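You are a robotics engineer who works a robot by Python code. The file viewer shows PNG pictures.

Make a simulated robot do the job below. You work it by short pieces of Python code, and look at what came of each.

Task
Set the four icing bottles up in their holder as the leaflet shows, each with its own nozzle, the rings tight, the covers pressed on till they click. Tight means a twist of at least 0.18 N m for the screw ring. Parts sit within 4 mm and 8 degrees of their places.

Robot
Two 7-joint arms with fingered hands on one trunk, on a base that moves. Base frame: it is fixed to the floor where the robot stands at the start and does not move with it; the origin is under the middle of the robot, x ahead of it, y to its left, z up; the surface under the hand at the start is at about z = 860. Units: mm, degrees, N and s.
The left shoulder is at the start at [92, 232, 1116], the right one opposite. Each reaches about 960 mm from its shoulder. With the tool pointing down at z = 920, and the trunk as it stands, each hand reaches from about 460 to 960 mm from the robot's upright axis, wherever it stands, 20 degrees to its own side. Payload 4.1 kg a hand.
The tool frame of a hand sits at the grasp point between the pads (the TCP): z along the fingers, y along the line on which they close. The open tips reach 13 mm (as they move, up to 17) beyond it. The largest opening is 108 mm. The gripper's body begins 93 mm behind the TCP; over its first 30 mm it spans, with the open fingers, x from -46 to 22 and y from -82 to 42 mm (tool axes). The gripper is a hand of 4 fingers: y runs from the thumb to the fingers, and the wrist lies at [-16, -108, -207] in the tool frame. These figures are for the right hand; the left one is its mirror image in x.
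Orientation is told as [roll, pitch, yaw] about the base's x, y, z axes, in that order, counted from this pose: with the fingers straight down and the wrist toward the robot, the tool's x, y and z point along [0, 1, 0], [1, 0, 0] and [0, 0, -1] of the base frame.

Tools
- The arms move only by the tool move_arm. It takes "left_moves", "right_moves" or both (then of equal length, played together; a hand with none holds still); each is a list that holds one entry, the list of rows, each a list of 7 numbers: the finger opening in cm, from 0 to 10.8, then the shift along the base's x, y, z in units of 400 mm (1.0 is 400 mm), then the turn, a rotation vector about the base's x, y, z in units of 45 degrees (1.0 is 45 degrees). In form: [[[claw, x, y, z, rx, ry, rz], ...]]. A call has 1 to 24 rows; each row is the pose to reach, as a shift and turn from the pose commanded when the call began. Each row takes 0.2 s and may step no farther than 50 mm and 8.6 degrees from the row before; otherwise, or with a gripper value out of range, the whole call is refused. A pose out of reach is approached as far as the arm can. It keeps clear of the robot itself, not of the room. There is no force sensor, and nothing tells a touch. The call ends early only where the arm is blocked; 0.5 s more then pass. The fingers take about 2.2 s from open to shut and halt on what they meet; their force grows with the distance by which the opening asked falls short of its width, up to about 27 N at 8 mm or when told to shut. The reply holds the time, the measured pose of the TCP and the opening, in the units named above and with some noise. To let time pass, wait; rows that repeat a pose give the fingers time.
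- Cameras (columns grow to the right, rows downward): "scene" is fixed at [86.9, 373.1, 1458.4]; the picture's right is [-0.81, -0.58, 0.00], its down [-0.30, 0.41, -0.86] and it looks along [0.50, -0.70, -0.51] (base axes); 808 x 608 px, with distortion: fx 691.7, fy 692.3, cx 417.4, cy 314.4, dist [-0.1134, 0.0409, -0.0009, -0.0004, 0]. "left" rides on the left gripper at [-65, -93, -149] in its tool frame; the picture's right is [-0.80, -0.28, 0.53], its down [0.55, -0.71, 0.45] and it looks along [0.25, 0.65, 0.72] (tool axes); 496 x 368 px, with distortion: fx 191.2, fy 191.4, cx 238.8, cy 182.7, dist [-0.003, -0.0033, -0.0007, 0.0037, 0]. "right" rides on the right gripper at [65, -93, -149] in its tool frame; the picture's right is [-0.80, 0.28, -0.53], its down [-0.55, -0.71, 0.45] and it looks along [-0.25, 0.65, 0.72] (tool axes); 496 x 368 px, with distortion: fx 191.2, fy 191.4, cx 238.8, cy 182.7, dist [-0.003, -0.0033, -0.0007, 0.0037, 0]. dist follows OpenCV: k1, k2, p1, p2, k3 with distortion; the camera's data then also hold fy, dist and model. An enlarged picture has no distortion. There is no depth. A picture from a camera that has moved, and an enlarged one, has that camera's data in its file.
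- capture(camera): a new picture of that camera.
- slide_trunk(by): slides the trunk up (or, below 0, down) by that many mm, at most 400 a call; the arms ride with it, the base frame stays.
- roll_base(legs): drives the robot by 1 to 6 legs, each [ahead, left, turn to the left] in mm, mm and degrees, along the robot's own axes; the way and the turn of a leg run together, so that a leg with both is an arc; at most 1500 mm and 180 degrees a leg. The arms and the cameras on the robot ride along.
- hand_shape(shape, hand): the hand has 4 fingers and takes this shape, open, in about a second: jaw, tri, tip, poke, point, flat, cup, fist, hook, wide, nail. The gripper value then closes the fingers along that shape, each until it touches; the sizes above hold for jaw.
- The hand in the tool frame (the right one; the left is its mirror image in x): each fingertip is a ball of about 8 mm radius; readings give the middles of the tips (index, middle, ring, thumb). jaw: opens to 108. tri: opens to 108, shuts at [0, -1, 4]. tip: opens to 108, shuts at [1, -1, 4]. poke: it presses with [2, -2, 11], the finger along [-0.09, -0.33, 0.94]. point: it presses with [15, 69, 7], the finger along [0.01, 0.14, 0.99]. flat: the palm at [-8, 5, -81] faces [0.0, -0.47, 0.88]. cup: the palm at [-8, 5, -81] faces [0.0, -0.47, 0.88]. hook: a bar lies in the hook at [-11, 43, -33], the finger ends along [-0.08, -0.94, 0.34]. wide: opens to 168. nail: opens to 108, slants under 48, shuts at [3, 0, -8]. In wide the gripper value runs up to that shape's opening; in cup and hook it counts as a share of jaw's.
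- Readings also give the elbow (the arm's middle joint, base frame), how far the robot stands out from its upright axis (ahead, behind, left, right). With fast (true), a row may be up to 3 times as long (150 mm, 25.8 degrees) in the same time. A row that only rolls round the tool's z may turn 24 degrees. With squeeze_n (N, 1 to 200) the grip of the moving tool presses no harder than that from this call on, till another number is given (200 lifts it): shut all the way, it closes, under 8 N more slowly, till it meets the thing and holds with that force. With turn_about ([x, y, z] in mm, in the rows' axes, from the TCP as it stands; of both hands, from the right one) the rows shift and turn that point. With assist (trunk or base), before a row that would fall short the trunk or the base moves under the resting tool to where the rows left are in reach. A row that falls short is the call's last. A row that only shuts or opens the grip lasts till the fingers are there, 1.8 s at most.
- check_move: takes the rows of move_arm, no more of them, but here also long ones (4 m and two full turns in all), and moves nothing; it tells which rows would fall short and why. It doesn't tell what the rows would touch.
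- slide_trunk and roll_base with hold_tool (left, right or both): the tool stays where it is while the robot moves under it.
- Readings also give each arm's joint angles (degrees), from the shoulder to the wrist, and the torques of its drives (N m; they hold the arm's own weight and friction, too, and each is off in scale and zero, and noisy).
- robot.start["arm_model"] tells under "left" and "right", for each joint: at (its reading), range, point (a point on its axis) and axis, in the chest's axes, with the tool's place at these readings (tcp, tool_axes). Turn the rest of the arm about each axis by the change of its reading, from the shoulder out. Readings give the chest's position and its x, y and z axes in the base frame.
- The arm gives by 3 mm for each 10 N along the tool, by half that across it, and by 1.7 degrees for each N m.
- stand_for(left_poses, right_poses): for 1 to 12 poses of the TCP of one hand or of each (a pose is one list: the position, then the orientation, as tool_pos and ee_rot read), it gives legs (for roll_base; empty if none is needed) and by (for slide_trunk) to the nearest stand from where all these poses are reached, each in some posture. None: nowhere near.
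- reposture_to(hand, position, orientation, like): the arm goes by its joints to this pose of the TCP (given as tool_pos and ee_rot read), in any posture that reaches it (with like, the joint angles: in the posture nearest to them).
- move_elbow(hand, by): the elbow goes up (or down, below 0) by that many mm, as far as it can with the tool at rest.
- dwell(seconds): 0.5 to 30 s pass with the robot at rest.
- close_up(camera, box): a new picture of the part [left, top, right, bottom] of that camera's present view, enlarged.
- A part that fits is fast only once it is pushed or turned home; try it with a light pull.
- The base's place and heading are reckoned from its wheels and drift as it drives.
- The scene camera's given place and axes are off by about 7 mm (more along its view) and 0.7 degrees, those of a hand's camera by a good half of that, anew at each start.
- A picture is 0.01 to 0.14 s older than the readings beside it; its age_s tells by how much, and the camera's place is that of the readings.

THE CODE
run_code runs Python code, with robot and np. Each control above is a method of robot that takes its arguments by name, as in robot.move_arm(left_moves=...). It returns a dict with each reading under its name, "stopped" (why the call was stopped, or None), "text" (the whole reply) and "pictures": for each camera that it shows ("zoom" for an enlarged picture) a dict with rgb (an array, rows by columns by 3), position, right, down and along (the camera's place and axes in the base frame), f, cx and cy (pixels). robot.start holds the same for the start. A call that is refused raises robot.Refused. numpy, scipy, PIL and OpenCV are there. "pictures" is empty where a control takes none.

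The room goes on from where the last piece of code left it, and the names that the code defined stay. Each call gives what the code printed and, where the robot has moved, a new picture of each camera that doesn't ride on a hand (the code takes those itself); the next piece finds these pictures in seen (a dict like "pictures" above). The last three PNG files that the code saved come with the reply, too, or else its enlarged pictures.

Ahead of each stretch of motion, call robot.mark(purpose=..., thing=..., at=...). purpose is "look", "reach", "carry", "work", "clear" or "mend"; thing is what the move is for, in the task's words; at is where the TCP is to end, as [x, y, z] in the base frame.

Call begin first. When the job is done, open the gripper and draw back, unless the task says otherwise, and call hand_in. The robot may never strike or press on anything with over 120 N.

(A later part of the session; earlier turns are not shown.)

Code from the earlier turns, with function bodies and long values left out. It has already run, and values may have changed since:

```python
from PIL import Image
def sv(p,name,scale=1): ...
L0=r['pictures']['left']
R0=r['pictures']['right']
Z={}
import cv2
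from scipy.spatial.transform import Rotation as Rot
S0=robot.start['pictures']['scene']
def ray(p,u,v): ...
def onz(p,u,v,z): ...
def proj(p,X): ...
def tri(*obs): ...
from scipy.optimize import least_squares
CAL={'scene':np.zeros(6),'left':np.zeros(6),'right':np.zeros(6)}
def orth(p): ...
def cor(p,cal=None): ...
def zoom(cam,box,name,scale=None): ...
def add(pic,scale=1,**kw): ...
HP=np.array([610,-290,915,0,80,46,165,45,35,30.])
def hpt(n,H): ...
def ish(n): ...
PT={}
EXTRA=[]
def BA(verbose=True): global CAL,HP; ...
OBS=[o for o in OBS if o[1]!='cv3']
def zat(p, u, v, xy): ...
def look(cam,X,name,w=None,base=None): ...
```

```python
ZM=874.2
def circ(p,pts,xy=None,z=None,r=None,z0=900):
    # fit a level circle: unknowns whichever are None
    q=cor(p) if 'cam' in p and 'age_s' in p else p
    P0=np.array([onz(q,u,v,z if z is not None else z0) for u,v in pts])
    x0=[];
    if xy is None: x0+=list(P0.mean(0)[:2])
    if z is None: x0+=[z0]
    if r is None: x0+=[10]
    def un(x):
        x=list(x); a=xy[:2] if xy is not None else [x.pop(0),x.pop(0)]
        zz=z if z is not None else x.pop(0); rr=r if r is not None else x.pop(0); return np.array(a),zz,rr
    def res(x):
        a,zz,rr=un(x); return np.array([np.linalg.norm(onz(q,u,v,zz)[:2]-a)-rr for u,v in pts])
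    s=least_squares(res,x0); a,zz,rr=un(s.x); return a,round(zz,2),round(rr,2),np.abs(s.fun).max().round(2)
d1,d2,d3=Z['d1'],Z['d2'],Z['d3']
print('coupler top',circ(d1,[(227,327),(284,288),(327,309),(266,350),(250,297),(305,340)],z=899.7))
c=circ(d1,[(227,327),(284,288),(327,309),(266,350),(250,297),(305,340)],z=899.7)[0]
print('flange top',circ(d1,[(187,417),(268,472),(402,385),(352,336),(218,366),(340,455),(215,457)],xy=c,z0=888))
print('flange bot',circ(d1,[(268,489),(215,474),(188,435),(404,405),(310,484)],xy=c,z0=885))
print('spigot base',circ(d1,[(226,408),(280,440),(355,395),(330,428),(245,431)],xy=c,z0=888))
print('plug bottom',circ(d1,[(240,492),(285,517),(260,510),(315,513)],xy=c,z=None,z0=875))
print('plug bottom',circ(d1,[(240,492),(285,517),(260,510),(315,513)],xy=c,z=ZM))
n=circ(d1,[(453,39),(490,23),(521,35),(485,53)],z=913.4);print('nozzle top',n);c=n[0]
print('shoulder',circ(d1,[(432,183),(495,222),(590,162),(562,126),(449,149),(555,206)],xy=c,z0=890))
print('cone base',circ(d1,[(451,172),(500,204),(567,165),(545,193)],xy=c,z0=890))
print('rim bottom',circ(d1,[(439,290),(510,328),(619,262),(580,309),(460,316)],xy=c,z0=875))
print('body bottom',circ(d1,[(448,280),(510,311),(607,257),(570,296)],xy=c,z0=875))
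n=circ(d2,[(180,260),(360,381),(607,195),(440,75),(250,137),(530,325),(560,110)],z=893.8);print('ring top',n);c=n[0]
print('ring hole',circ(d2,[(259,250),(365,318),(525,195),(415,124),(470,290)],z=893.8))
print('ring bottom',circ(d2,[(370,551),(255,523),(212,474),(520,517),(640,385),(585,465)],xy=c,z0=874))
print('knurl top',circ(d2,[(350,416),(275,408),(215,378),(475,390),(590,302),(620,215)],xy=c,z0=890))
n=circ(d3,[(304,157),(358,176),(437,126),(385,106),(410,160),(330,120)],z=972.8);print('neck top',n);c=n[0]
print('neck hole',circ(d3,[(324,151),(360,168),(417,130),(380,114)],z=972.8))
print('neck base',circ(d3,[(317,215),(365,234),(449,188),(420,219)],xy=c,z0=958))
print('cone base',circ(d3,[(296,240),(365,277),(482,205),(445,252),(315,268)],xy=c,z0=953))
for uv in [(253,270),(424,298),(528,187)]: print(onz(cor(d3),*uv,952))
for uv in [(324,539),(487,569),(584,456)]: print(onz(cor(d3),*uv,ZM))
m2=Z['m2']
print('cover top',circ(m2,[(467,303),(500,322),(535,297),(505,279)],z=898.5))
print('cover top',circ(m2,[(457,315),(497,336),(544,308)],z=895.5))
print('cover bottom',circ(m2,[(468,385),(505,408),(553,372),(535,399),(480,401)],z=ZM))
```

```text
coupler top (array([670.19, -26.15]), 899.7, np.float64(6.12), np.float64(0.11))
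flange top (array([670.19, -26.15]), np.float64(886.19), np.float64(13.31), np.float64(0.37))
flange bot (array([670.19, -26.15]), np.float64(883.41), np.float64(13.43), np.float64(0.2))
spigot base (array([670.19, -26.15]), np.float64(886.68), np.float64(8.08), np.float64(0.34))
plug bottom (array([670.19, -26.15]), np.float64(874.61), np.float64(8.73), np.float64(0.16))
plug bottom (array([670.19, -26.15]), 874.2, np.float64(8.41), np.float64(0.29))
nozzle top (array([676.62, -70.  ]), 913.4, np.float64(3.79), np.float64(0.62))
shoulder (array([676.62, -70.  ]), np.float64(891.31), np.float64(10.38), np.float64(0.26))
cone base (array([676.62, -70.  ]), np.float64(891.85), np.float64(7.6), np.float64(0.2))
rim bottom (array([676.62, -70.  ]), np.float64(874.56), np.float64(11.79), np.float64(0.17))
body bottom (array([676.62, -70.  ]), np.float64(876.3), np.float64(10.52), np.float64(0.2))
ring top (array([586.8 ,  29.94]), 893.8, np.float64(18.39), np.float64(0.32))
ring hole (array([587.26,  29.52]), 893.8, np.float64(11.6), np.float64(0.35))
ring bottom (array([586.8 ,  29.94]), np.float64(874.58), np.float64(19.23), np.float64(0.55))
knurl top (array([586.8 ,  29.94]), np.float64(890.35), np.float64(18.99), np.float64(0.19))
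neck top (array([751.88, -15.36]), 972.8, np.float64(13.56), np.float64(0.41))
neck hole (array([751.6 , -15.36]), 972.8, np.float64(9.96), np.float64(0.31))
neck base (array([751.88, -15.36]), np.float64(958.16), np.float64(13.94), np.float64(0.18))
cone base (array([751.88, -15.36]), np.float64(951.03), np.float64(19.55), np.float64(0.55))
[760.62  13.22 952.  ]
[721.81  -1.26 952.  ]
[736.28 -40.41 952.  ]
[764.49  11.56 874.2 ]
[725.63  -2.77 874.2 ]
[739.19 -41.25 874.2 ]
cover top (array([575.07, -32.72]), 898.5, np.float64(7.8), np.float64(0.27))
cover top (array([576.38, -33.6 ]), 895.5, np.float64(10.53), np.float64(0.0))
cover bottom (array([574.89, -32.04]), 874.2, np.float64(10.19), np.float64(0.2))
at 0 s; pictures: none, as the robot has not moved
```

```python
s0=cor(S0)
for n,uv in dict(tbl_back_left=(103,357),tbl_front_left=(253,570),tbl_front_right=(625,343),back_mid=(400,253),back_r=(510,207)).items(): print(n,onz(s0,*uv,864))
for n,uv in dict(mat_fl=(228,524),mat_fr=(595,326),mat_bl=(137,402)).items(): print(n,onz(s0,*uv,ZM))
for n,uv in dict(leaf_front_left=(570,292),leaf_foot_left=(500,257),leaf_fr=(690,235)).items(): print(n,onz(s0,*uv,866))
m1,m3,h3=Z['m1'],Z['m3'],Z['h3']
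def yawof(p,a,b,z): 
    A,B=onz(cor(p),*a,z),onz(cor(p),*b,z); d=B-A; return A,B,np.linalg.norm(d),(np.degrees(np.arctan2(d[1],d[0]))+45)%90-45
print('pink',yawof(m1,(289,362),(399,327),ZM),yawof(m1,(247,187),(369,151),951.2))
print('green',yawof(h3,(408,455),(551,441),ZM),yawof(h3,(414,216),(564,203),951.2))
print('brown',yawof(Z['hl2'],(163,24),(305,39),ZM),yawof(m3,(145,308),(258,301),951.2))
print('green top',circ(h3,[(421,99),(470,118),(524,100),(473,79),(500,114)],z=972.8))
print('cp3 top',circ(h3,[(319,236),(339,245),(360,236),(340,226)],z=899.7))
print('silver',circ(h3,[(128,403),(168,424),(210,404),(195,418)],z=ZM), onz(cor(h3),170,282,913.4))
print('cv3',onz(cor(m3),334,223,898.5))
print('cp4',onz(cor(Z['r3']),175,27,899.7))
zoom('scene',[340,270,440,345],'d4')
zoom('scene',[100,180,520,495],'d5')
```

```text
tbl_back_left [991.97 -41.28 864.  ]
tbl_front_left [505.42  97.34 864.  ]
tbl_front_right [ 346.99 -527.68  864.  ]
back_mid [ 824.39 -585.98  864.  ]
back_r [ 760.23 -908.08  864.  ]
mat_fl [566.46  75.07 874.2 ]
mat_fr [ 400.06 -531.96  874.2 ]
mat_bl [837.17   1.85 874.2 ]
leaf_front_left [ 484.95 -624.32  866.  ]
leaf_foot_left [ 653.24 -674.81  866.  ]
leaf_fr [ 380.71 -982.36  866.  ]
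pink (array([773.93, -75.25, 874.2 ]), array([ 757.48, -111.3 ,  874.2 ]), np.float64(39.620418390978315), np.float64(-24.535138215651585)) (array([771.04, -71.81, 951.2 ]), array([ 754.07, -110.1 ,  951.2 ]), np.float64(41.876150063969476), np.float64(-23.907740092234803))
green (array([ 593.97, -497.59,  874.2 ]), array([ 564.68, -526.84,  874.2 ]), np.float64(41.39275161560977), np.float64(44.95672746441605)) (array([ 592.34, -493.61,  951.2 ]), array([ 562.6 , -522.88,  951.2 ]), np.float64(41.726081298121514), np.float64(44.54756919078443))
brown (array([ 661.97, -269.81,  874.2 ]), array([ 629.66, -296.69,  874.2 ]), np.float64(42.03202465491315), np.float64(39.758955053457726)) (array([ 658.42, -266.62,  951.2 ]), array([ 626.55, -294.31,  951.2 ]), np.float64(42.218060002768205), np.float64(40.98790880879275))
green top (array([ 594.66, -526.51]), 972.8, np.float64(13.13), np.float64(1.13))
cp3 top (array([ 655.76, -559.18]), 899.7, np.float64(6.12), np.float64(0.07))
silver (array([ 666.32, -484.64]), 874.2, np.float64(11.74), np.float64(0.35)) [ 666.09 -485.04  913.4 ]
cv3 [ 696.61 -435.69  898.5 ]
cp4 [ 686.34 -365.57  899.7 ]
at 0 s; pictures: d4.png, d5.png
```

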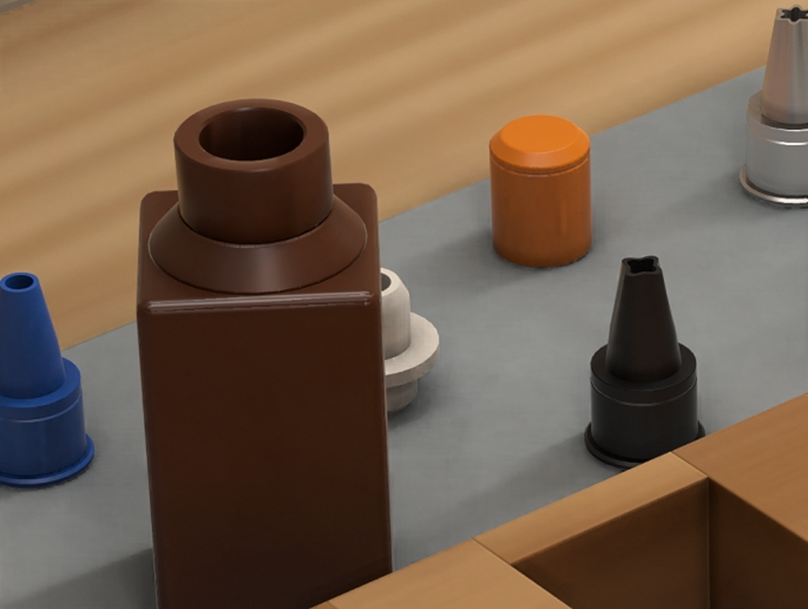

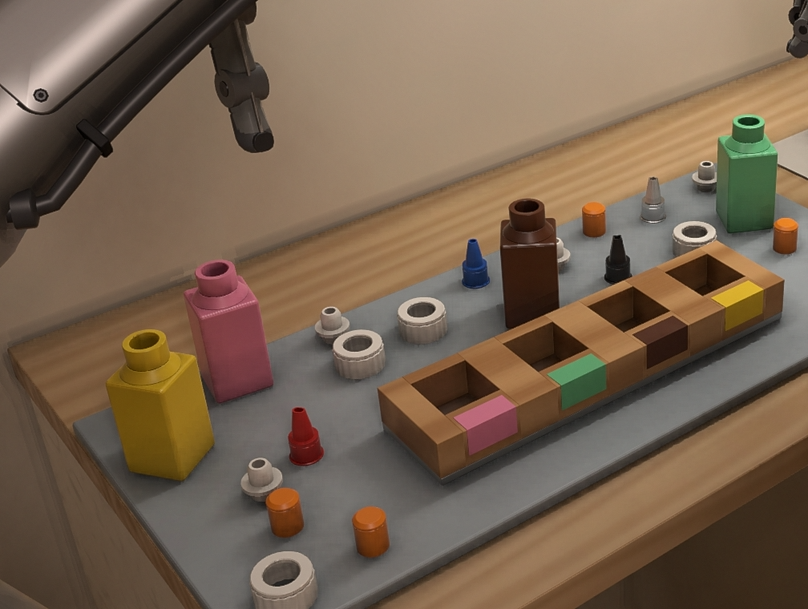

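```python
R00=np.array([[0,1,0],[1,0,0],[0,0,-1.]]).T
def E(rpy): return Rot.from_euler('xyz',rpy,degrees=True)
def Y(yaw): return E([0,0,yaw])
st=robot.start
CMD={h:dict(p=np.array(st[h+'_tool_pos'],float),R=E([0,0,0]),o=108.) for h in('left','right')}
LAST=st; LOG=[]
def plan(hand,wps,vmax=1.0,acc=0.45,blend=30,vend=0.12):
    """wps: list of (pos, Rot or yaw or None, opening mm or None) -> list of (pos,Rot,opening)"""
    c=CMD[hand]; P=[c['p']];Rs=[c['R']];O=[c['o']]
    for w in wps:
        P.append(np.array(w[0],float) if w[0] is not None else P[-1])
        Rs.append(Rs[-1] if w[1] is None else (w[1] if isinstance(w[1],Rot) else Y(w[1])))
        O.append(O[-1] if len(w)<3 or w[2] is None else w[2])
    V=np.array([np.r_[p,np.degrees((R*Rs[0].inv()).as_rotvec())*46/8.0,o] for p,R,o in zip(P,Rs,O)])
    def nrm(d): return max(np.linalg.norm(d[:3]),np.linalg.norm(d[3:6]),1e-6)
    pts=[V[0]]
    for i in range(1,len(V)-1):
        a,b=V[i]-V[i-1],V[i+1]-V[i]
        fa=min(blend/nrm(a),0.5); fb=min(blend/nrm(b),0.5)
        A,B=V[i]-a*fa,V[i]+b*fb
        for t in np.linspace(0,1,9): pts.append((1-t)**2*A+2*t*(1-t)*V[i]+t*t*B)
    pts.append(V[-1]); pts=np.array(pts)
    s=np.r_[0,np.cumsum([nrm(d) for d in np.diff(pts,axis=0)])]/46.
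    L=s[-1]; n=1
    while True:
        v=np.array([min(vmax,acc*(k+0.7),vend+acc*0.7*(n-1-k)) for k in range(n)])
        if v.sum()>=L: break
        n+=1
    ss=np.cumsum(v)*L/v.sum()
    out=[]
    for x in ss:
        w=np.array([np.interp(x,s,pts[:,j]) for j in range(7)])
        out.append((w[:3],Rot.from_rotvec(np.radians(w[3:6]*8.0/46))*Rs[0],w[6]))
    return out
def torows(hand,seq):
    c=CMD[hand]
    return [[float(np.clip(o/10,0,10.8))]+[float(x) for x in (p-c['p'])/400]+[float(x) for x in np.degrees((R*c['R'].inv()).as_rotvec())/45] for p,R,o in seq]
def show(r,hands=('right',)):
    for h in hands:
        print(h,'t',r['time'],'pos',r[h+'_tool_pos'],'rot',r[h+'_ee_rot'],'open',r[h+'_opening'],'err',np.array(r[h+'_tool_pos'])-CMD[h]['p'],'stopped',r['stopped'])
def run(right=None,left=None,quiet=False,**kw):
    global LAST
    seqs={h:list(s) for h,s in(('right',right),('left',left)) if s}
    n=max(len(s) for s in seqs.values())
    for s in seqs.values(): s+= [s[-1]]*(n-len(s))
    for k in range(0,n,24):
        args={h+'_moves':[torows(h,s[k:k+24])] for h,s in seqs.items()}
        r=robot.move_arm(**args,**kw); LAST=r
        for h,s in seqs.items():
            p,R,o=s[k:k+24][-1]; CMD[h]=dict(p=p.copy(),R=R,o=o)
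        LOG.append(({h:dict(CMD[h]) for h in CMD},{k_:v for k_,v in r.items() if k_!='pictures'}))
        if r['stopped']:
            print('STOPPED',r['text']); raise RuntimeError('stopped')
    if not quiet: show(r,seqs.keys())
    return r
def chk(hand,seq):
    r=robot.check_move(**{hand+'_moves':[torows(hand,seq[:24])]}); return r['text']
def W(p,yaw,o=70): return (np.array(p,float),Y(yaw),o)
def pk(i,H=None):
    H=HP if H is None else H
    b=(1.5-i)*H[4]; a=np.radians(H[3]); return np.array([H[0]-np.sin(a)*b,H[1]+np.cos(a)*b])
print([pk(i) for i in range(4)])
seq=[W([658,-299,1010],-50),W([658,-299,934],-50),W([*pk(2),990],-16),W([595,-526,1010],-45),W([595,-526,934],-45),W([*pk(1),1050],-16),W([784,-101,1010],-24),W([784,-101,934],-24),W([*pk(0),990],-16),W([752,-15,1010],20),W([752,-15,934],20),W([*pk(3),1050],-16),W([*pk(3),940],-16)]
print(chk('right',seq[:6]))
print(chk('left',[W([700,230,1100],-55,108)]))
robot.mark(purpose='reach',thing='brown icing bottle',at=[658,-299,936])
r=robot.hand_shape(shape='tri',hand='right'); print(r['text'])
```

```text
[array([ 609.07, -153.26]), array([ 587.35, -227.99]), array([ 565.63, -302.72]), array([ 543.91, -377.44])]
every row is in reach
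right fingertips at the last pose, as now bent (base frame): [[647.0, -235.0, 1048.0], [642.0, -253.0, 1048.0], [638.0, -270.0, 1052.0], [525.0, -216.0, 1050.0]]
every row is in reach
left fingertips at the last pose, as now bent (base frame): [[726.0, 176.0, 1096.0], [742.0, 186.0, 1096.0], [757.0, 196.0, 1100.0], [669.0, 285.0, 1098.0]]
time: 0.9
left_tool_pos: [605.7, 20.1, 1196.4]
left_ee_rot: [0.2, 0.1, 0.0]
left_opening: 107.6
left_shape: jaw
left_fingertips: [[-9.3, 60.8, 3.9], [10.0, 62.1, 4.5], [28.2, 62.0, 0.4], [6.4, -60.7, 2.6]]
left_joint angles: [96.3, 37.1, -43.5, 107.0, 71.2, -115.5, 79.6]
left_joint torques: [23.27, 6.63, 6.97, -1.11, -1.53, 0.2, 0.34]
left_elbow: [452.4, 318.3, 1210.4]
right_tool_pos: [410.0, -386.3, 1120.6]
right_ee_rot: [0.2, 0.1, 0.0]
right_opening: 105.3
right_shape: tri
right_fingertips: [[10.3, 61.1, 4.2], [-9.3, 62.2, 4.4], [-26.9, -8.1, -57.4], [-6.7, -60.2, 2.1]]
right_joint angles: [5.3, 98.4, 36.6, 118.3, -82.4, 90.8, -145.6]
right_joint torques: [6.73, 13.78, 7.35, -4.79, 0.64, -0.8, 0.32]
right_elbow: [103.0, -616.0, 1171.1]
trunk travel left (down, up): [-600.0, 340.0]
robot x, y, heading: [-3.1, 3.2, 0.1]
stands out: [687.0, 289.0, 388.0, 691.0]
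chest position: [2.3, -1.6, 1092.9]
chest axes: [[1.0, 0.0, -0.0033], [0.0, 1.0, 0.0017], [0.0033, -0.0017, 1.0]]
at 1 s; pictures: scene
```

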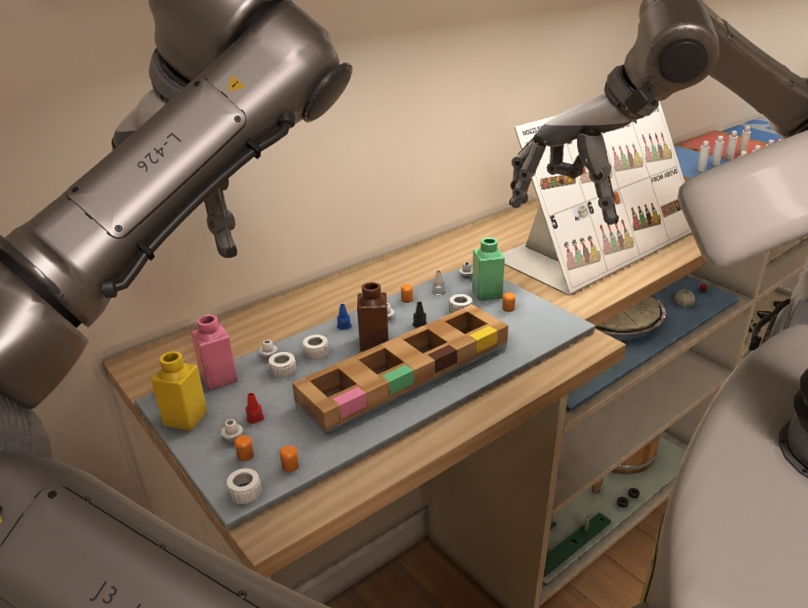

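```python
LAST=r
def toolR(r,h): return E(r[h+'_ee_rot']).as_matrix()@R00
def tips(r,h): return np.array(r[h+'_tool_pos'])+np.array(r[h+'_fingertips'])@toolR(r,h).T
def overlay(z,name,balls=(),circles=(),lines=(),scale=None):
    scale=scale or (1 if z['cam']=='scene' else 2)
    q=cor(z); im=cv2.resize(z['rgb'],None,fx=scale,fy=scale,interpolation=cv2.INTER_CUBIC).copy()
    def poly(X,col,closed=True):
        uv=(proj(q,X)+.5)*scale-.5
        cv2.polylines(im,[np.round(uv*16).astype(np.int32)],closed,col,1,cv2.LINE_AA,4)
    t=np.linspace(0,2*np.pi,60)[:,None]
    for c,rr in balls:
        d=np.array(c)-q['position'];d/=np.linalg.norm(d);a=np.cross(d,[0,0,1]);a/=np.linalg.norm(a);b=np.cross(d,a)
        poly(c+rr*(np.cos(t)*a+np.sin(t)*b),(0,255,0))
    for c,rr in circles: poly(np.array(c)+rr*(np.cos(t)*[1,0,0]+np.sin(t)*[0,1,0]),(0,255,255))
    for X in lines: poly(np.array(X),(255,255,0),False)
    Image.fromarray(im).save(name+'.png')
T=tips(r,'right')
z=look('scene',T[:2].mean(0)*.5+T[3]*.5,'f1'); overlay(z,'f1',balls=[(t,8) for t in T])
z=look('right',T[0],'f2'); overlay(z,'f2',balls=[(t,8) for t in T])
z=look('right',T[3],'f3'); overlay(z,'f3',balls=[(t,8) for t in T])
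```

```text
at 1 s; pictures: f1.png, f2.png, f3.png
```

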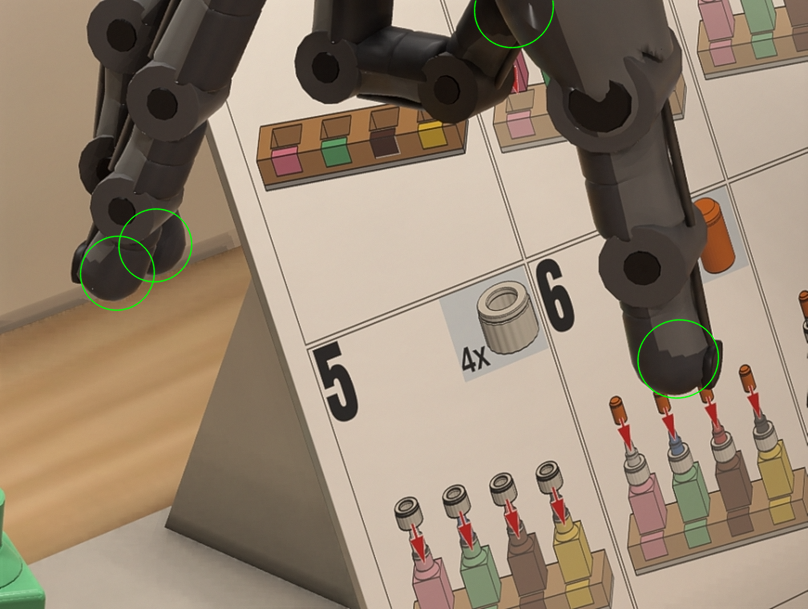

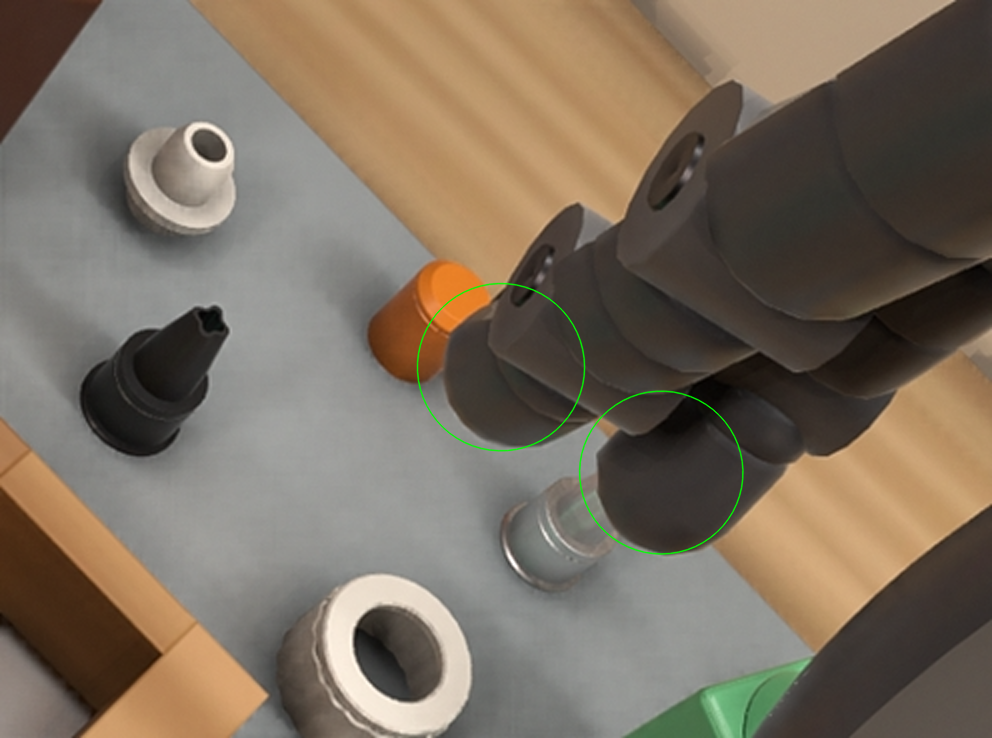

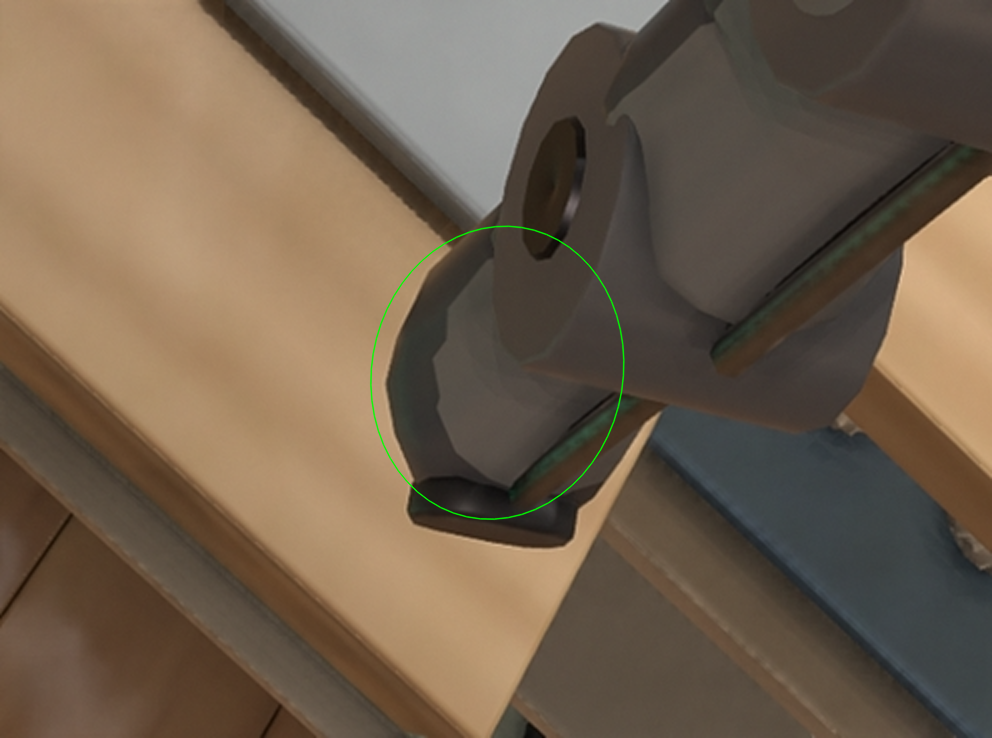

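```python
CMD['left']['p']=np.array([605.6,19.9,1196.3]);CMD['right']['p']=np.array([410.0,-386.1,1120.7])
robot.mark(purpose='reach',thing='brown icing bottle',at=[658,-299,936])
r=run(right=plan('right',[W([657.7,-298.5,1000],-49.5,72)]),left=plan('left',[W([700,230,1100],-55,108)]))
print(r['right_joint angles'],r['left_joint angles'],r['right_fingertips'],r['chest position'],r['robot x, y, heading'])
def cap(cam,name):
    p=robot.capture(camera=cam)['pictures'][cam];p['cam']=cam;Z[name]=p;sv(p,name+'.png',1 if cam=='scene' else 2);return p
cap('left','L1');cap('right','R1')
```

```text
right t 3.1 pos [625.5, -308.9, 1016.4] rot [0.2, 0.1, -43.5] open 75.7 err [-32.2 -10.4  16.4] stopped None
left t 3.1 pos [682.3, 192.9, 1114.9] rot [-0.1, 0.2, -45.2] open 107.6 err [-17.7 -37.1  14.9] stopped None
[-66.2, 146.2, 76.7, 91.5, -99.0, 80.7, -92.0] [79.6, 60.0, -40.9, 99.2, 91.4, -82.1, 12.4] [[9.8, 45.0, 4.9], [-9.5, 44.4, 4.3], [-27.4, -7.6, -60.1], [-4.8, -45.4, 3.9]] [3.8, 0.4, 1094.3] [-3.2, 3.2, 0.1]
at 3 s; pictures: scene, L1.png, R1.png
```

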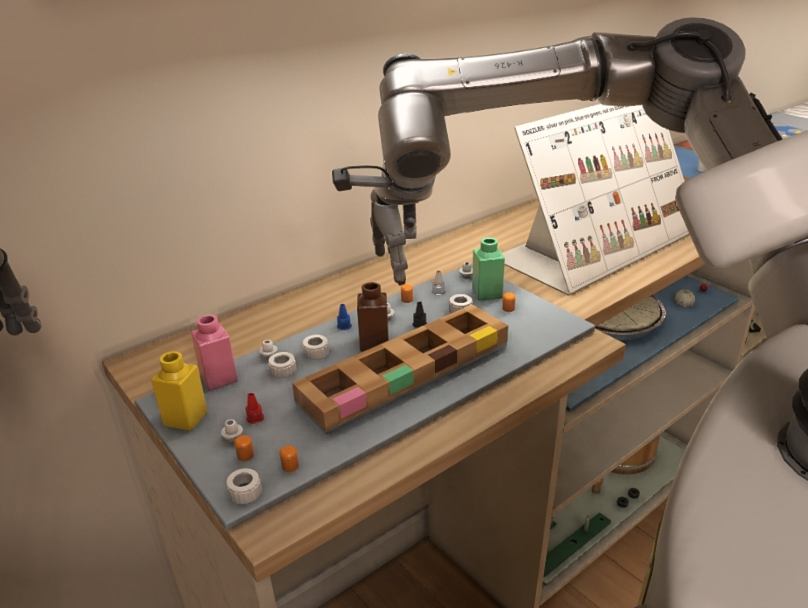

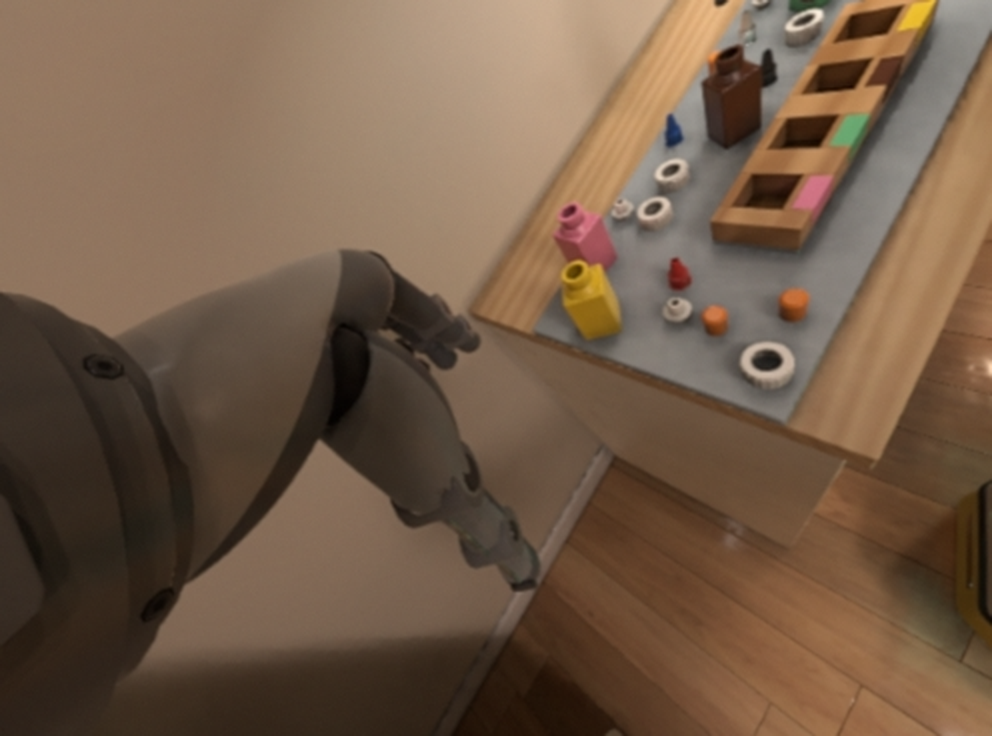

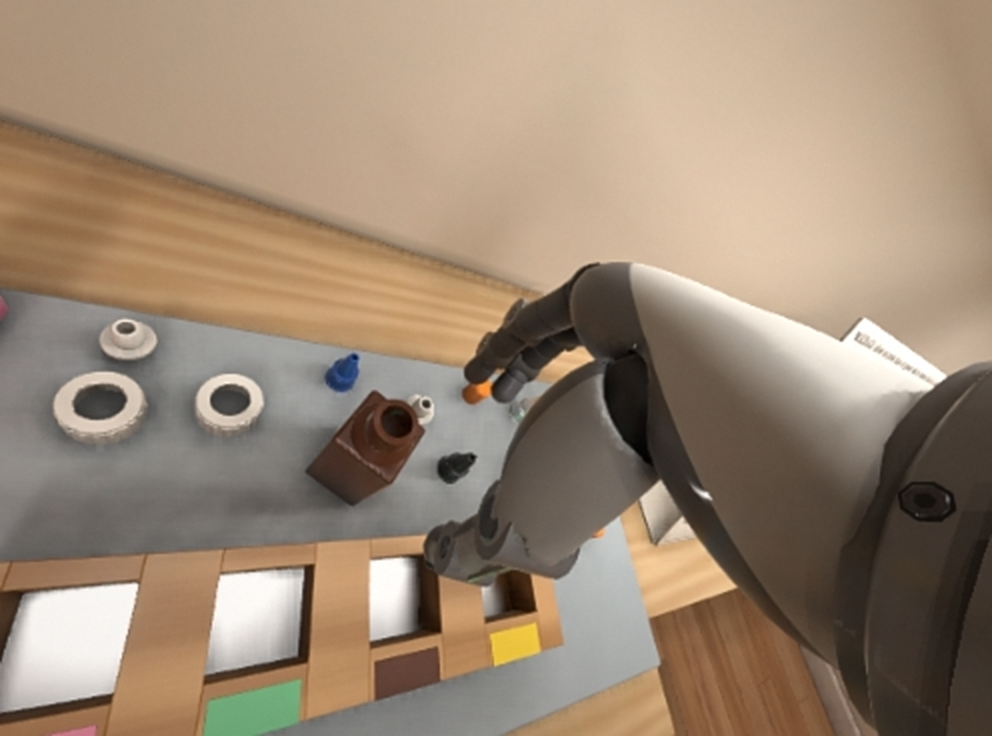

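```python
print(r['text'])
zoom('scene',[510,95,690,230],'leaf2')
zoom('scene',[512,100,612,160],'leaf3')
zoom('scene',[580,95,680,155],'leaf4')
```

```text
time: 3.1
left_tool_pos: [682.3, 192.9, 1114.9]
left_ee_rot: [-0.1, 0.2, -45.2]
left_opening: 107.6
left_shape: jaw
left_fingertips: [[-9.3, 60.8, 3.9], [10.0, 62.1, 4.5], [28.2, 62.0, 0.4], [6.4, -60.7, 2.6]]
left_joint angles: [79.6, 60.0, -40.9, 99.2, 91.4, -82.1, 12.4]
left_joint torques: [23.95, 6.96, 7.7, -0.28, -1.04, 0.72, 0.42]
left_elbow: [384.9, 477.1, 1153.0]
right_tool_pos: [625.5, -308.9, 1016.4]
right_ee_rot: [0.2, 0.1, -43.5]
right_opening: 75.7
right_shape: tri
right_fingertips: [[9.8, 45.0, 4.9], [-9.5, 44.4, 4.3], [-27.4, -7.6, -60.1], [-4.8, -45.4, 3.9]]
right_joint angles: [-66.2, 146.2, 76.7, 91.5, -99.0, 80.7, -92.0]
right_joint torques: [17.9, -3.13, 8.64, -5.72, 0.1, -0.17, 0.2]
right_elbow: [294.7, -472.3, 1283.9]
right hand out of reach, approached as far as the arm can: row 7 (row 7: joint 1, 2 at its end (1 is at the shoulder); short by 9.0 mm and 2.0 degrees)
left joints allow a turn about the tool's z of: [80.0, -180.0]
right joints allow a turn about the tool's z of: [0.0, -60.0]
trunk travel left (down, up): [-600.0, 340.0]
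robot x, y, heading: [-3.2, 3.2, 0.1]
stands out: [761.0, 289.0, 559.0, 556.0]
chest position: [3.8, 0.4, 1094.3]
chest axes: [[1.0, 0.0, -0.0037], [0.0, 1.0, 0.0001], [0.0037, -0.0001, 1.0]]
at 3 s; pictures: leaf2.png, leaf3.png, leaf4.png
```

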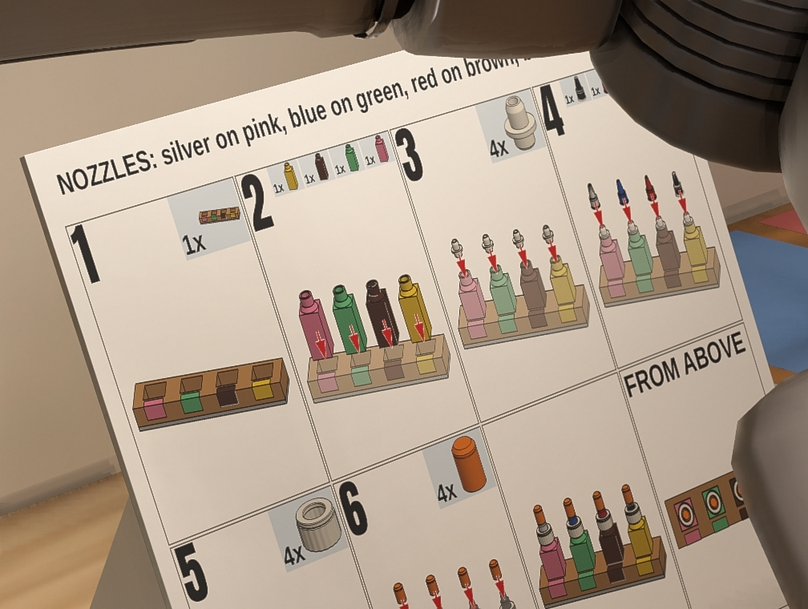

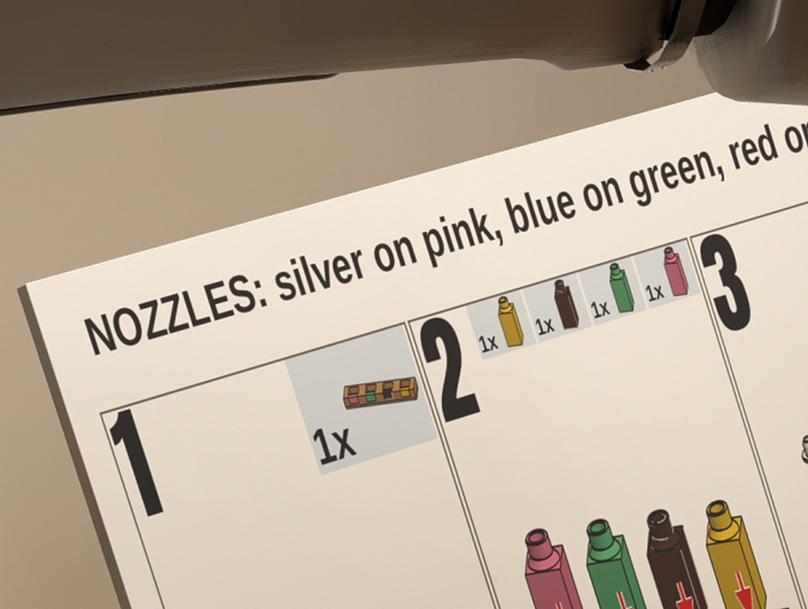

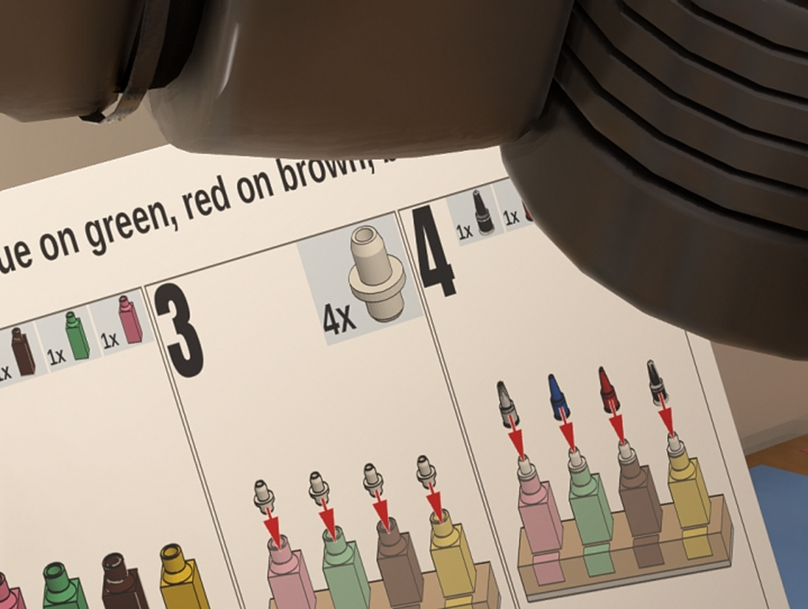

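```python
AM=robot.start['arm_model']
def rotm(a,t):
    K=np.array([[0,-a[2],a[1]],[a[2],0,-a[0]],[-a[1],a[0],0]]);return np.eye(3)+np.sin(t)*K+(1-np.cos(t))*K@K
AMn={h:dict(at=np.array(m['at']),pt=np.array(m['point']),ax=np.array(m['axis'])/np.linalg.norm(m['axis'],axis=1)[:,None],tcp=np.array(m['tcp']),ta=np.array(m['tool_axes']).T,rg=np.array(m['range'])) for h,m in AM.items()}
CH=np.array([3.0,-0.5,1093.5]);CHR=np.array(st['chest axes']).T
def fk(h,q,ch=None,full=False):
    m=AMn[h];ch=CH if ch is None else ch
    R=CHR.copy();t=np.array(ch,float);pts=[];axs=[]
    for i in range(7):
        pts.append(R@m['pt'][i]+t);axs.append(R@m['ax'][i])
        Ri=rotm(m['ax'][i],np.radians(q[i]-m['at'][i]));t=t+R@(m['pt'][i]-Ri@m['pt'][i]);R=R@Ri
    p=R@m['tcp']+t;Rt=R@m['ta']
    return (p,Rt,np.array(pts),np.array(axs)) if full else (p,Rt)
p,Rt,pts,axs=fk('right',r['right_joint angles'],r['chest position'],True);print(p,Rot.from_matrix(Rt@R00.T).as_euler('xyz',degrees=True));print(pts)
def ik(h,p,R,q0,ch=None,wq=0.02):
    Rt=R.as_matrix()@R00; rg=AMn[h]['rg']; q0=np.clip(np.array(q0,float),rg[:,0]+.1,rg[:,1]-.1)
    def res(q):
        pp,RR=fk(h,q,ch); return np.r_[pp-p,np.degrees(Rot.from_matrix(RR@Rt.T).as_rotvec())*4,(q-q0)*wq]
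    s=least_squares(res,q0,bounds=(rg[:,0],rg[:,1]),max_nfev=60); return s.x,np.linalg.norm(s.fun[:6])
qA=np.array(r['right_joint angles']); qB=np.array([90,50,-60,95,-95,80,-90.])
import time;t=time.time()
for nm,q0 in(('A',qA),('B',qB)):
  for P,yaw in [([658,-299,934],-50),([658,-299,934],40),([595,-526,934],-45),([784,-101,934],-24),([752,-15,934],20),([587,30,885],0),([540,-502,885],-16)]+[([*pk(i),985],y) for i in(0,3) for y in(-90,-60,-16,30,60,90)]:
    q,e=ik('right',np.array(P,float),Y(yaw),q0); print(nm,np.round(P),yaw,q.round(),round(e,1),fk('right',q,full=True)[2][3].round())
print(time.time()-t)
```

```text
[ 622.74 -305.85 1019.68] [  0.31   0.02 -43.46]
[[  70.2  -163.4  1094.6 ]
 [  50.28 -233.19 1106.99]
 [ 116.38 -309.8  1161.24]
 [ 295.6  -469.25 1284.96]
 [ 395.69 -423.16 1288.89]
 [ 532.25 -244.08 1226.56]
 [ 556.51 -266.68 1182.67]]
A [ 658 -299  934] -50 [ -66.  147.   64.   94. -100.   66.  -81.] 45.4 [ 299. -469. 1279.]
A [ 658 -299  934] 40 [ -66.  143.   54.   94.  -77.   24. -172.] 65.5 [ 279. -493. 1272.]
A [ 595 -526  934] -45 [ -66.  129.   55.   88. -100.   57. -107.] 0.0 [ 209. -549. 1257.]
A [ 784 -101  934] -24 [ -66.  147.   68.   95. -101.   38.  -97.] 187.5 [ 299. -468. 1281.]
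A [752 -15 934] 20 [ -66.  147.   66.   98.  -85.   19. -142.] 192.4 [ 299. -469. 1280.]
A [587  30 885] 0 [ -66.  147.   72.  117. -109.   36.  -94.] 176.9 [ 298. -467. 1283.]
A [ 540 -502  885] -16 [ -66.  118.   49.  100.  -99.   38. -133.] 0.0 [ 148. -582. 1236.]
A [ 609. -153.  985.] -90 [-66. 147.  78. 101. -85.  86. -42.] 133.7 [ 298. -466. 1286.]
A [ 609. -153.  985.] -60 [-66. 147.  80. 104. -95.  78. -64.] 101.7 [ 298. -465. 1287.]
A [ 609. -153.  985.] -16 [ -66.  147.   78.  105. -100.   61.  -99.] 47.5 [ 298. -466. 1286.]
A [ 609. -153.  985.] 30 [ -66.  147.   68.   97.  -73.   36. -162.] 10.7 [ 299. -468. 1281.]
A [ 609. -153.  985.] 60 [ -66.  147.   69.  103.  -80.   31. -172.] 75.3 [ 299. -468. 1282.]
A [ 609. -153.  985.] 90 [ -51.  147.   46.  100. -164.  -38. -102.] 104.6 [ 271. -459. 1325.]
A [ 544. -377.  985.] -90 [-66. 144.  69.  94. -92. 100. -53.] 0.0 [ 287. -480. 1280.]
A [ 544. -377.  985.] -60 [ -66.  136.   73.  104. -101.   88.  -76.] 0.0 [ 247. -517. 1275.]
A [ 544. -377.  985.] -16 [ -66.  124.   71.  108. -100.   61. -120.] 0.0 [ 179. -563. 1257.]
A [ 544. -377.  985.] 30 [ -66.  120.   65.  107.  -80.   42. -172.] 42.9 [ 156. -575. 1246.]
A [ 544. -377.  985.] 60 [ -32.  147.    9.   97. -164.  -45.  -91.] 24.5 [ 215. -457. 1370.]
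A [ 544. -377.  985.] 90 [ -41.  147.   16.   87. -164.  -66. -113.] 46.4 [ 244. -462. 1346.]
B [ 658 -299  934] -50 [  86.   65.  -76.   95. -117.   94.  -83.] 0.0 [ 372. -486. 1180.]
B [ 658 -299  934] 40 [  83.   79.  -82.   98.  -90.   44. -172.] 51.0 [ 297. -548. 1186.]
B [ 595 -526  934] -45 [  74.   94.  -73.   97. -112.   72. -109.] 0.0 [ 205. -590. 1194.]
B [ 784 -101  934] -24 [  92.   37.  -77.   64. -117.   79. -108.] 0.0 [ 461. -322. 1167.]
B [752 -15 934] 20 [  87.   38.  -70.   69. -107.   62. -147.] 0.0 [ 460. -335. 1139.]
B [587  30 885] 0 [  91.   35.  -78.  101. -122.   83.  -92.] 0.0 [ 464. -313. 1155.]
B [ 540 -502  885] -16 [  67.  104.  -78.  107. -105.   45. -133.] 0.0 [ 141. -602. 1205.]
B [ 609. -153.  985.] -90 [103.  43. -89.  81. -91. 115. -37.] 0.0 [ 440. -336. 1238.]
B [ 609. -153.  985.] -60 [  97.   48.  -77.   95. -107.  111.  -60.] 0.0 [ 431. -380. 1216.]
B [ 609. -153.  985.] -16 [  92.   60.  -71.  107. -112.   89.  -97.] 0.0 [ 392. -453. 1204.]
B [ 609. -153.  985.] 30 [  79.   67.  -60.  103.  -97.   65. -153.] 0.0 [ 357. -506. 1157.]
B [ 609. -153.  985.] 60 [  83.   68.  -68.  105.  -90.   56. -172.] 57.9 [ 353. -506. 1175.]
B [ 609. -153.  985.] 90 [ 133.   44. -146.   89. -164.  -50.  -94.] 0.0 [ 356. -313. 1387.]
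B [ 544. -377.  985.] -90 [  91.   76.  -79.  103. -102.  115.  -50.] 0.0 [ 317. -525. 1217.]
B [ 544. -377.  985.] -60 [  85.   83.  -70.  113. -110.  103.  -76.] 0.0 [ 275. -556. 1209.]
B [ 544. -377.  985.] -16 [  78.   96.  -67.  116. -105.   70. -120.] 0.0 [ 193. -589. 1211.]
B [ 544. -377.  985.] 30 [  37.   90.  -22.  109.  -90.   66. -172.] 33.7 [ 183. -606. 1126.]
B [ 544. -377.  985.] 60 [ 138.   91. -147.  120.  -96.   26. -172.] 125.2 [ 187. -551. 1308.]
B [ 544. -377.  985.] 90 [ 132.   84. -147.  123. -120.   12. -172.] 194.6 [ 229. -528. 1319.]
4.609753847122192
at 3 s; pictures: none, as the robot has not moved
```

```python
qF=np.array([90,55,-75,100,68,-89,83.])
for i in(0,3):
    q=ik('right',np.array([*pk(i),985.]),Y(-16),qF)[0]; q0=q
    for ys in([-16,-40,-60,-80,-100,-120],[10,30,50,70,90,110,130]):
        q=q0
        for y in ys:
            q,e=ik('right',np.array([*pk(i),985.]),Y(y),q); print(i,y,q.round(),round(e,1),fk('right',q,full=True)[2][3].round())
for tgt,yaw in(([620,-300,1130],-45),([657.7,-298.5,1060],-49.5)):
  for nm,qq in(('B',qB),('F',qF)):
    q1,e=ik('right',np.array(tgt,float),Y(yaw),qq);print(nm,tgt,q1.round(),e.round(1))
    for t in np.linspace(0,1,9):
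        p,Rt,pts,_=fk('right',qA+(q1-qA)*t,full=True);print('   ',p.round(),Rt[:,2].round(2),'elbow',pts[3].round(),'wrist',pts[5].round())
```

```text
0 -16 [ 87.  60. -74. 128.  62. -93. 102.] 0.0 [ 391. -464. 1175.]
0 -40 [  90.   54.  -75.  124.   69. -108.  124.] 0.0 [ 416. -425. 1181.]
0 -60 [  93.   49.  -77.  118.   79. -115.  143.] 0.0 [ 430. -393. 1195.]
0 -80 [ 100.   46.  -84.  110.   93. -115.  160.] 0.0 [ 435. -362. 1229.]
0 -100 [ 113.   42. -101.  100.  110. -106.  172.] 0.0 [ 425. -315. 1290.]
0 -120 [ 128.   30. -127.   88.  136.  -92.  172.] 0.0 [ 399. -221. 1351.]
0 10 [ 83.  67. -71. 129.  62. -75.  75.] 0.0 [ 362. -499. 1170.]
0 30 [ 81.  70. -69. 126.  71. -62.  51.] 0.0 [ 346. -514. 1168.]
0 50 [ 79.  70. -65. 121.  86. -57.  22.] 0.0 [ 343. -518. 1163.]
0 70 [ 77.  67. -59. 113. 103. -61.  -8.] 0.0 [ 354. -509. 1149.]
0 90 [ 76.  62. -54. 104. 115. -72. -33.] 0.0 [ 375. -490. 1134.]
0 110 [ 77.  56. -51.  94. 122. -85. -53.] 0.0 [ 400. -461. 1125.]
0 130 [ 79.  50. -50.  86. 126. -99. -70.] 0.0 [ 422. -427. 1122.]
3 -16 [ 80.  98. -77. 138.  63. -70.  82.] 0.0 [ 181. -592. 1212.]
3 -40 [ 83.  91. -78. 138.  64. -89. 107.] 0.0 [ 225. -579. 1208.]
3 -60 [  86.   85.  -78.  135.   71. -103.  126.] 0.0 [ 264. -562. 1208.]
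3 -80 [  88.   80.  -79.  129.   81. -113.  144.] 0.0 [ 296. -543. 1209.]
3 -100 [  96.   76.  -87.  122.   94. -115.  162.] 0.0 [ 316. -520. 1232.]
3 -120 [ 123.   66. -124.  113.  112.  -98.  172.] 0.0 [ 323. -449. 1333.]
3 10 [ 79. 103. -77. 134.  74. -52.  50.] 0.0 [ 151. -597. 1218.]
3 30 [ 79. 103. -76. 128.  94. -46.  17.] 0.0 [ 150. -596. 1220.]
3 50 [ 79. 100. -72. 120. 116. -50. -17.] 0.0 [ 167. -594. 1217.]
3 70 [ 77.  96. -68. 110. 130. -62. -43.] 0.0 [ 196. -589. 1208.]
3 90 [ 77.  90. -66. 102. 136. -75. -63.] 0.0 [ 231. -580. 1197.]
3 110 [ 78.  84. -64.  95. 138. -89. -78.] 0.0 [ 267. -565. 1187.]
3 130 [  79.   78.  -64.   91.  137. -102.  -93.] 0.0 [ 299. -548. 1180.]
B [620, -300, 1130] [ 101.   71.  -68.   93. -106.  106.  -98.] 0.0
    [ 622. -307. 1019.] [ 0.  0. -1.] elbow [ 295. -470. 1284.] wrist [ 531. -245. 1226.]
    [ 598. -431. 1113.] [ 0.13 -0.11 -0.99] elbow [ 217. -501. 1326.] wrist [ 499. -328. 1299.]
    [ 547. -531. 1162.] [ 0.19 -0.12 -0.97] elbow [ 145. -536. 1322.] wrist [ 453. -414. 1342.]
    [ 505. -592. 1155.] [ 0.23 -0.03 -0.97] elbow [ 102. -571. 1282.] wrist [ 417. -485. 1344.]
    [ 499. -603. 1115.] [ 0.23  0.1  -0.97] elbow [ 103. -597. 1227.] wrist [ 413. -523. 1317.]
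    [ 530. -562. 1076.] [ 0.18  0.23 -0.96] elbow [ 145. -606. 1183.] wrist [ 445. -513. 1288.]
    [ 575. -482. 1063.] [ 0.09  0.28 -0.95] elbow [ 214. -592. 1169.] wrist [ 494. -452. 1281.]
    [ 609. -386. 1083.] [ 0.01  0.21 -0.98] elbow [ 286. -552. 1197.] wrist [ 530. -352. 1301.]
    [ 620. -300. 1130.] [ 0.  0. -1.] elbow [ 334. -491. 1263.] wrist [ 532. -235. 1337.]
F [620, -300, 1130] [  99.   72.  -70.  116.   79. -108.  104.] 0.0
    [ 622. -307. 1019.] [ 0.  0. -1.] elbow [ 295. -470. 1284.] wrist [ 531. -245. 1226.]
    [ 631. -269. 1127.] [ 0.37  0.56 -0.74] elbow [ 218. -500. 1326.] wrist [ 485. -305. 1307.]
    [ 632. -276. 1282.] [ 0.68  0.73 -0.02] elbow [ 147. -535. 1323.] wrist [ 434. -372. 1362.]
    [ 615. -368. 1421.] [0.76 0.24 0.6 ] elbow [ 104. -570. 1284.] wrist [ 395. -438. 1383.]
    [ 606. -502. 1455.] [ 0.72 -0.46  0.52] elbow [ 102. -596. 1230.] wrist [ 387. -488. 1372.]
    [ 639. -572. 1376.] [ 0.73 -0.67 -0.12] elbow [ 141. -606. 1184.] wrist [ 418. -499. 1347.]
    [ 688. -519. 1259.] [ 0.64 -0.34 -0.69] elbow [ 208. -594. 1167.] wrist [ 474. -455. 1330.]
    [ 688. -394. 1169.] [ 0.33  0.   -0.94] elbow [ 279. -558. 1190.] wrist [ 521. -358. 1330.]
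    [ 620. -300. 1130.] [-0. -0. -1.] elbow [ 330. -500. 1251.] wrist [ 532. -235. 1337.]
B [657.7, -298.5, 1060] [  96.   67.  -72.   90. -110.  102.  -92.] 0.0
    [ 622. -307. 1019.] [ 0.  0. -1.] elbow [ 295. -470. 1284.] wrist [ 531. -245. 1226.]
    [ 599. -441. 1107.] [ 0.13 -0.11 -0.99] elbow [ 216. -504. 1323.] wrist [ 501. -337. 1293.]
    [ 548. -549. 1148.] [ 0.2  -0.11 -0.97] elbow [ 144. -541. 1315.] wrist [ 457. -431. 1328.]
    [ 507. -615. 1130.] [ 0.23 -0.03 -0.97] elbow [ 103. -577. 1271.] wrist [ 424. -506. 1320.]
    [ 505. -625. 1076.] [ 0.23  0.11 -0.97] elbow [ 107. -602. 1212.] wrist [ 426. -544. 1281.]
    [ 542. -579. 1025.] [ 0.18  0.24 -0.95] elbow [ 153. -609. 1163.] wrist [ 466. -528. 1240.]
    [ 595. -491. 1003.] [ 0.09  0.29 -0.95] elbow [ 228. -590. 1146.] wrist [ 523. -459. 1223.]
    [ 637. -388. 1016.] [ 0.01  0.21 -0.98] elbow [ 306. -545. 1171.] wrist [ 566. -350. 1236.]
    [ 658. -298. 1060.] [ 0.  0. -1.] elbow [ 360. -478. 1235.] wrist [ 575. -227. 1267.]
F [657.7, -298.5, 1060] [  92.   68.  -73.  112.   72. -105.  109.] 0.0
    [ 622. -307. 1019.] [ 0.  0. -1.] elbow [ 295. -470. 1284.] wrist [ 531. -245. 1226.]
    [ 634. -284. 1119.] [ 0.38  0.55 -0.75] elbow [ 217. -504. 1322.] wrist [ 489. -314. 1301.]
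    [ 641. -303. 1261.] [ 0.72  0.69 -0.04] elbow [ 147. -541. 1315.] wrist [ 441. -389. 1348.]
    [ 631. -400. 1383.] [0.81 0.19 0.56] elbow [ 105. -576. 1272.] wrist [ 406. -460. 1358.]
    [ 628. -530. 1402.] [ 0.75 -0.49  0.45] elbow [ 105. -602. 1213.] wrist [ 405. -509. 1336.]
    [ 665. -591. 1313.] [ 0.72 -0.67 -0.18] elbow [ 148. -610. 1162.] wrist [ 443. -515. 1299.]
    [ 715. -529. 1190.] [ 0.6  -0.33 -0.73] elbow [ 220. -594. 1140.] wrist [ 506. -463. 1272.]
    [ 719. -398. 1097.] [ 0.3   0.01 -0.95] elbow [ 299. -552. 1158.] wrist [ 560. -357. 1264.]
    [ 658. -299. 1060.] [-0.  0. -1.] elbow [ 358. -488. 1216.] wrist [ 575. -227. 1267.]
at 3 s; pictures: none, as the robot has not moved
```

```python
LT=tri((cor(S0),516,124),(cor(Z['R1']),431.5,159));print('leaflet top left',LT)
wn=np.array([0.956,-0.294,0]);wd=wn@np.array([992,-41,0])
def dseg(p,a,b):
    t=np.clip((p-a)@(b-a)/((b-a)@(b-a)),0,1);return np.linalg.norm(p-a-t*(b-a))
hov=np.array([657.7,-298.5,1000]);qH=ik('right',hov,Y(-49.5),qF)[0];print(qH)
def ev(qE,n=13):
    F=[fk('right',qA+(qE-qA)*t) for t in np.linspace(0,1,n)];P=np.array([f[0] for f in F])
    dev=max(dseg(p,P[0],P[-1]) for p in P)
    wall=min(wd-wn@p for p in P)
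    leaf=min(dseg(p,LT[0],LT[0]+np.array([-100,-350,0])) for p in P); leaf=min(leaf,min(dseg(p,LT[0],np.array([485,-624,866.])) for p in P))
    L=np.linalg.norm(np.diff(P,axis=0),axis=1).sum()+np.linalg.norm(P[-1]-hov)
    return dev,wall,leaf,L,P[:,2].min(),F
def cost(qE):
    dev,wall,leaf,L,zm,F=ev(qE)
    return L+10*max(0,dev-165)+10*max(0,150-wall)+10*max(0,170-leaf)+20*max(0,1012-zm)+1.0*np.linalg.norm(qE-qH)
from scipy.optimize import minimize
best=[]
for q0 in([85,75,-70,115,20,-40,40],[85,75,-70,125,70,-60,60],[70,75,-50,115,-20,-40,100],[70,75,-50,115,90,-40,0]):
    s=minimize(cost,np.array(q0,float),method='Powell',bounds=[(60,120),(30,95),(-110,-20),(60,138),(-150,150),(-110,-35),(-160,160)],options=dict(maxfev=900))
    dev,wall,leaf,L,zm,F=ev(s.x);print(s.x.round(),round(s.fun),np.round([dev,wall,leaf,L,zm]),F[-1][0].round(),Rot.from_matrix(F[-1][1]@R00.T).as_euler('xyz',degrees=True).round());best.append(s.x)
```

```text
leaflet top left (array([ 629.04, -667.28, 1124.01]), [3.2, 3.2])
[  86.71   67.04  -75.3   115.1    66.61 -101.8   112.86]
[ 60.  95. -84. 134. -32. -39.  20.] 416 [  95.  275.  287.  260. 1018.] [ 606. -314. 1018.] [-90.  15.  72.]
[  67.   94. -103.  138.  -43.  -59.   14.] 441 [  74.  270.  274.  279. 1012.] [ 569. -336. 1012.] [-104.   21.   61.]
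[ 60.  86. -77. 133. -19. -53.  67.] 468 [ 150.  246.  279.  353. 1019.] [ 638. -289. 1023.] [-55. -32.  50.]
[  68.   87.  -45.  138.   16.  -45. -160.] 1143 [  89.  276.  346.  856. 1019.] [ 573. -172. 1336.] [108.  13. -26.]
at 3 s; pictures: none, as the robot has not moved
```

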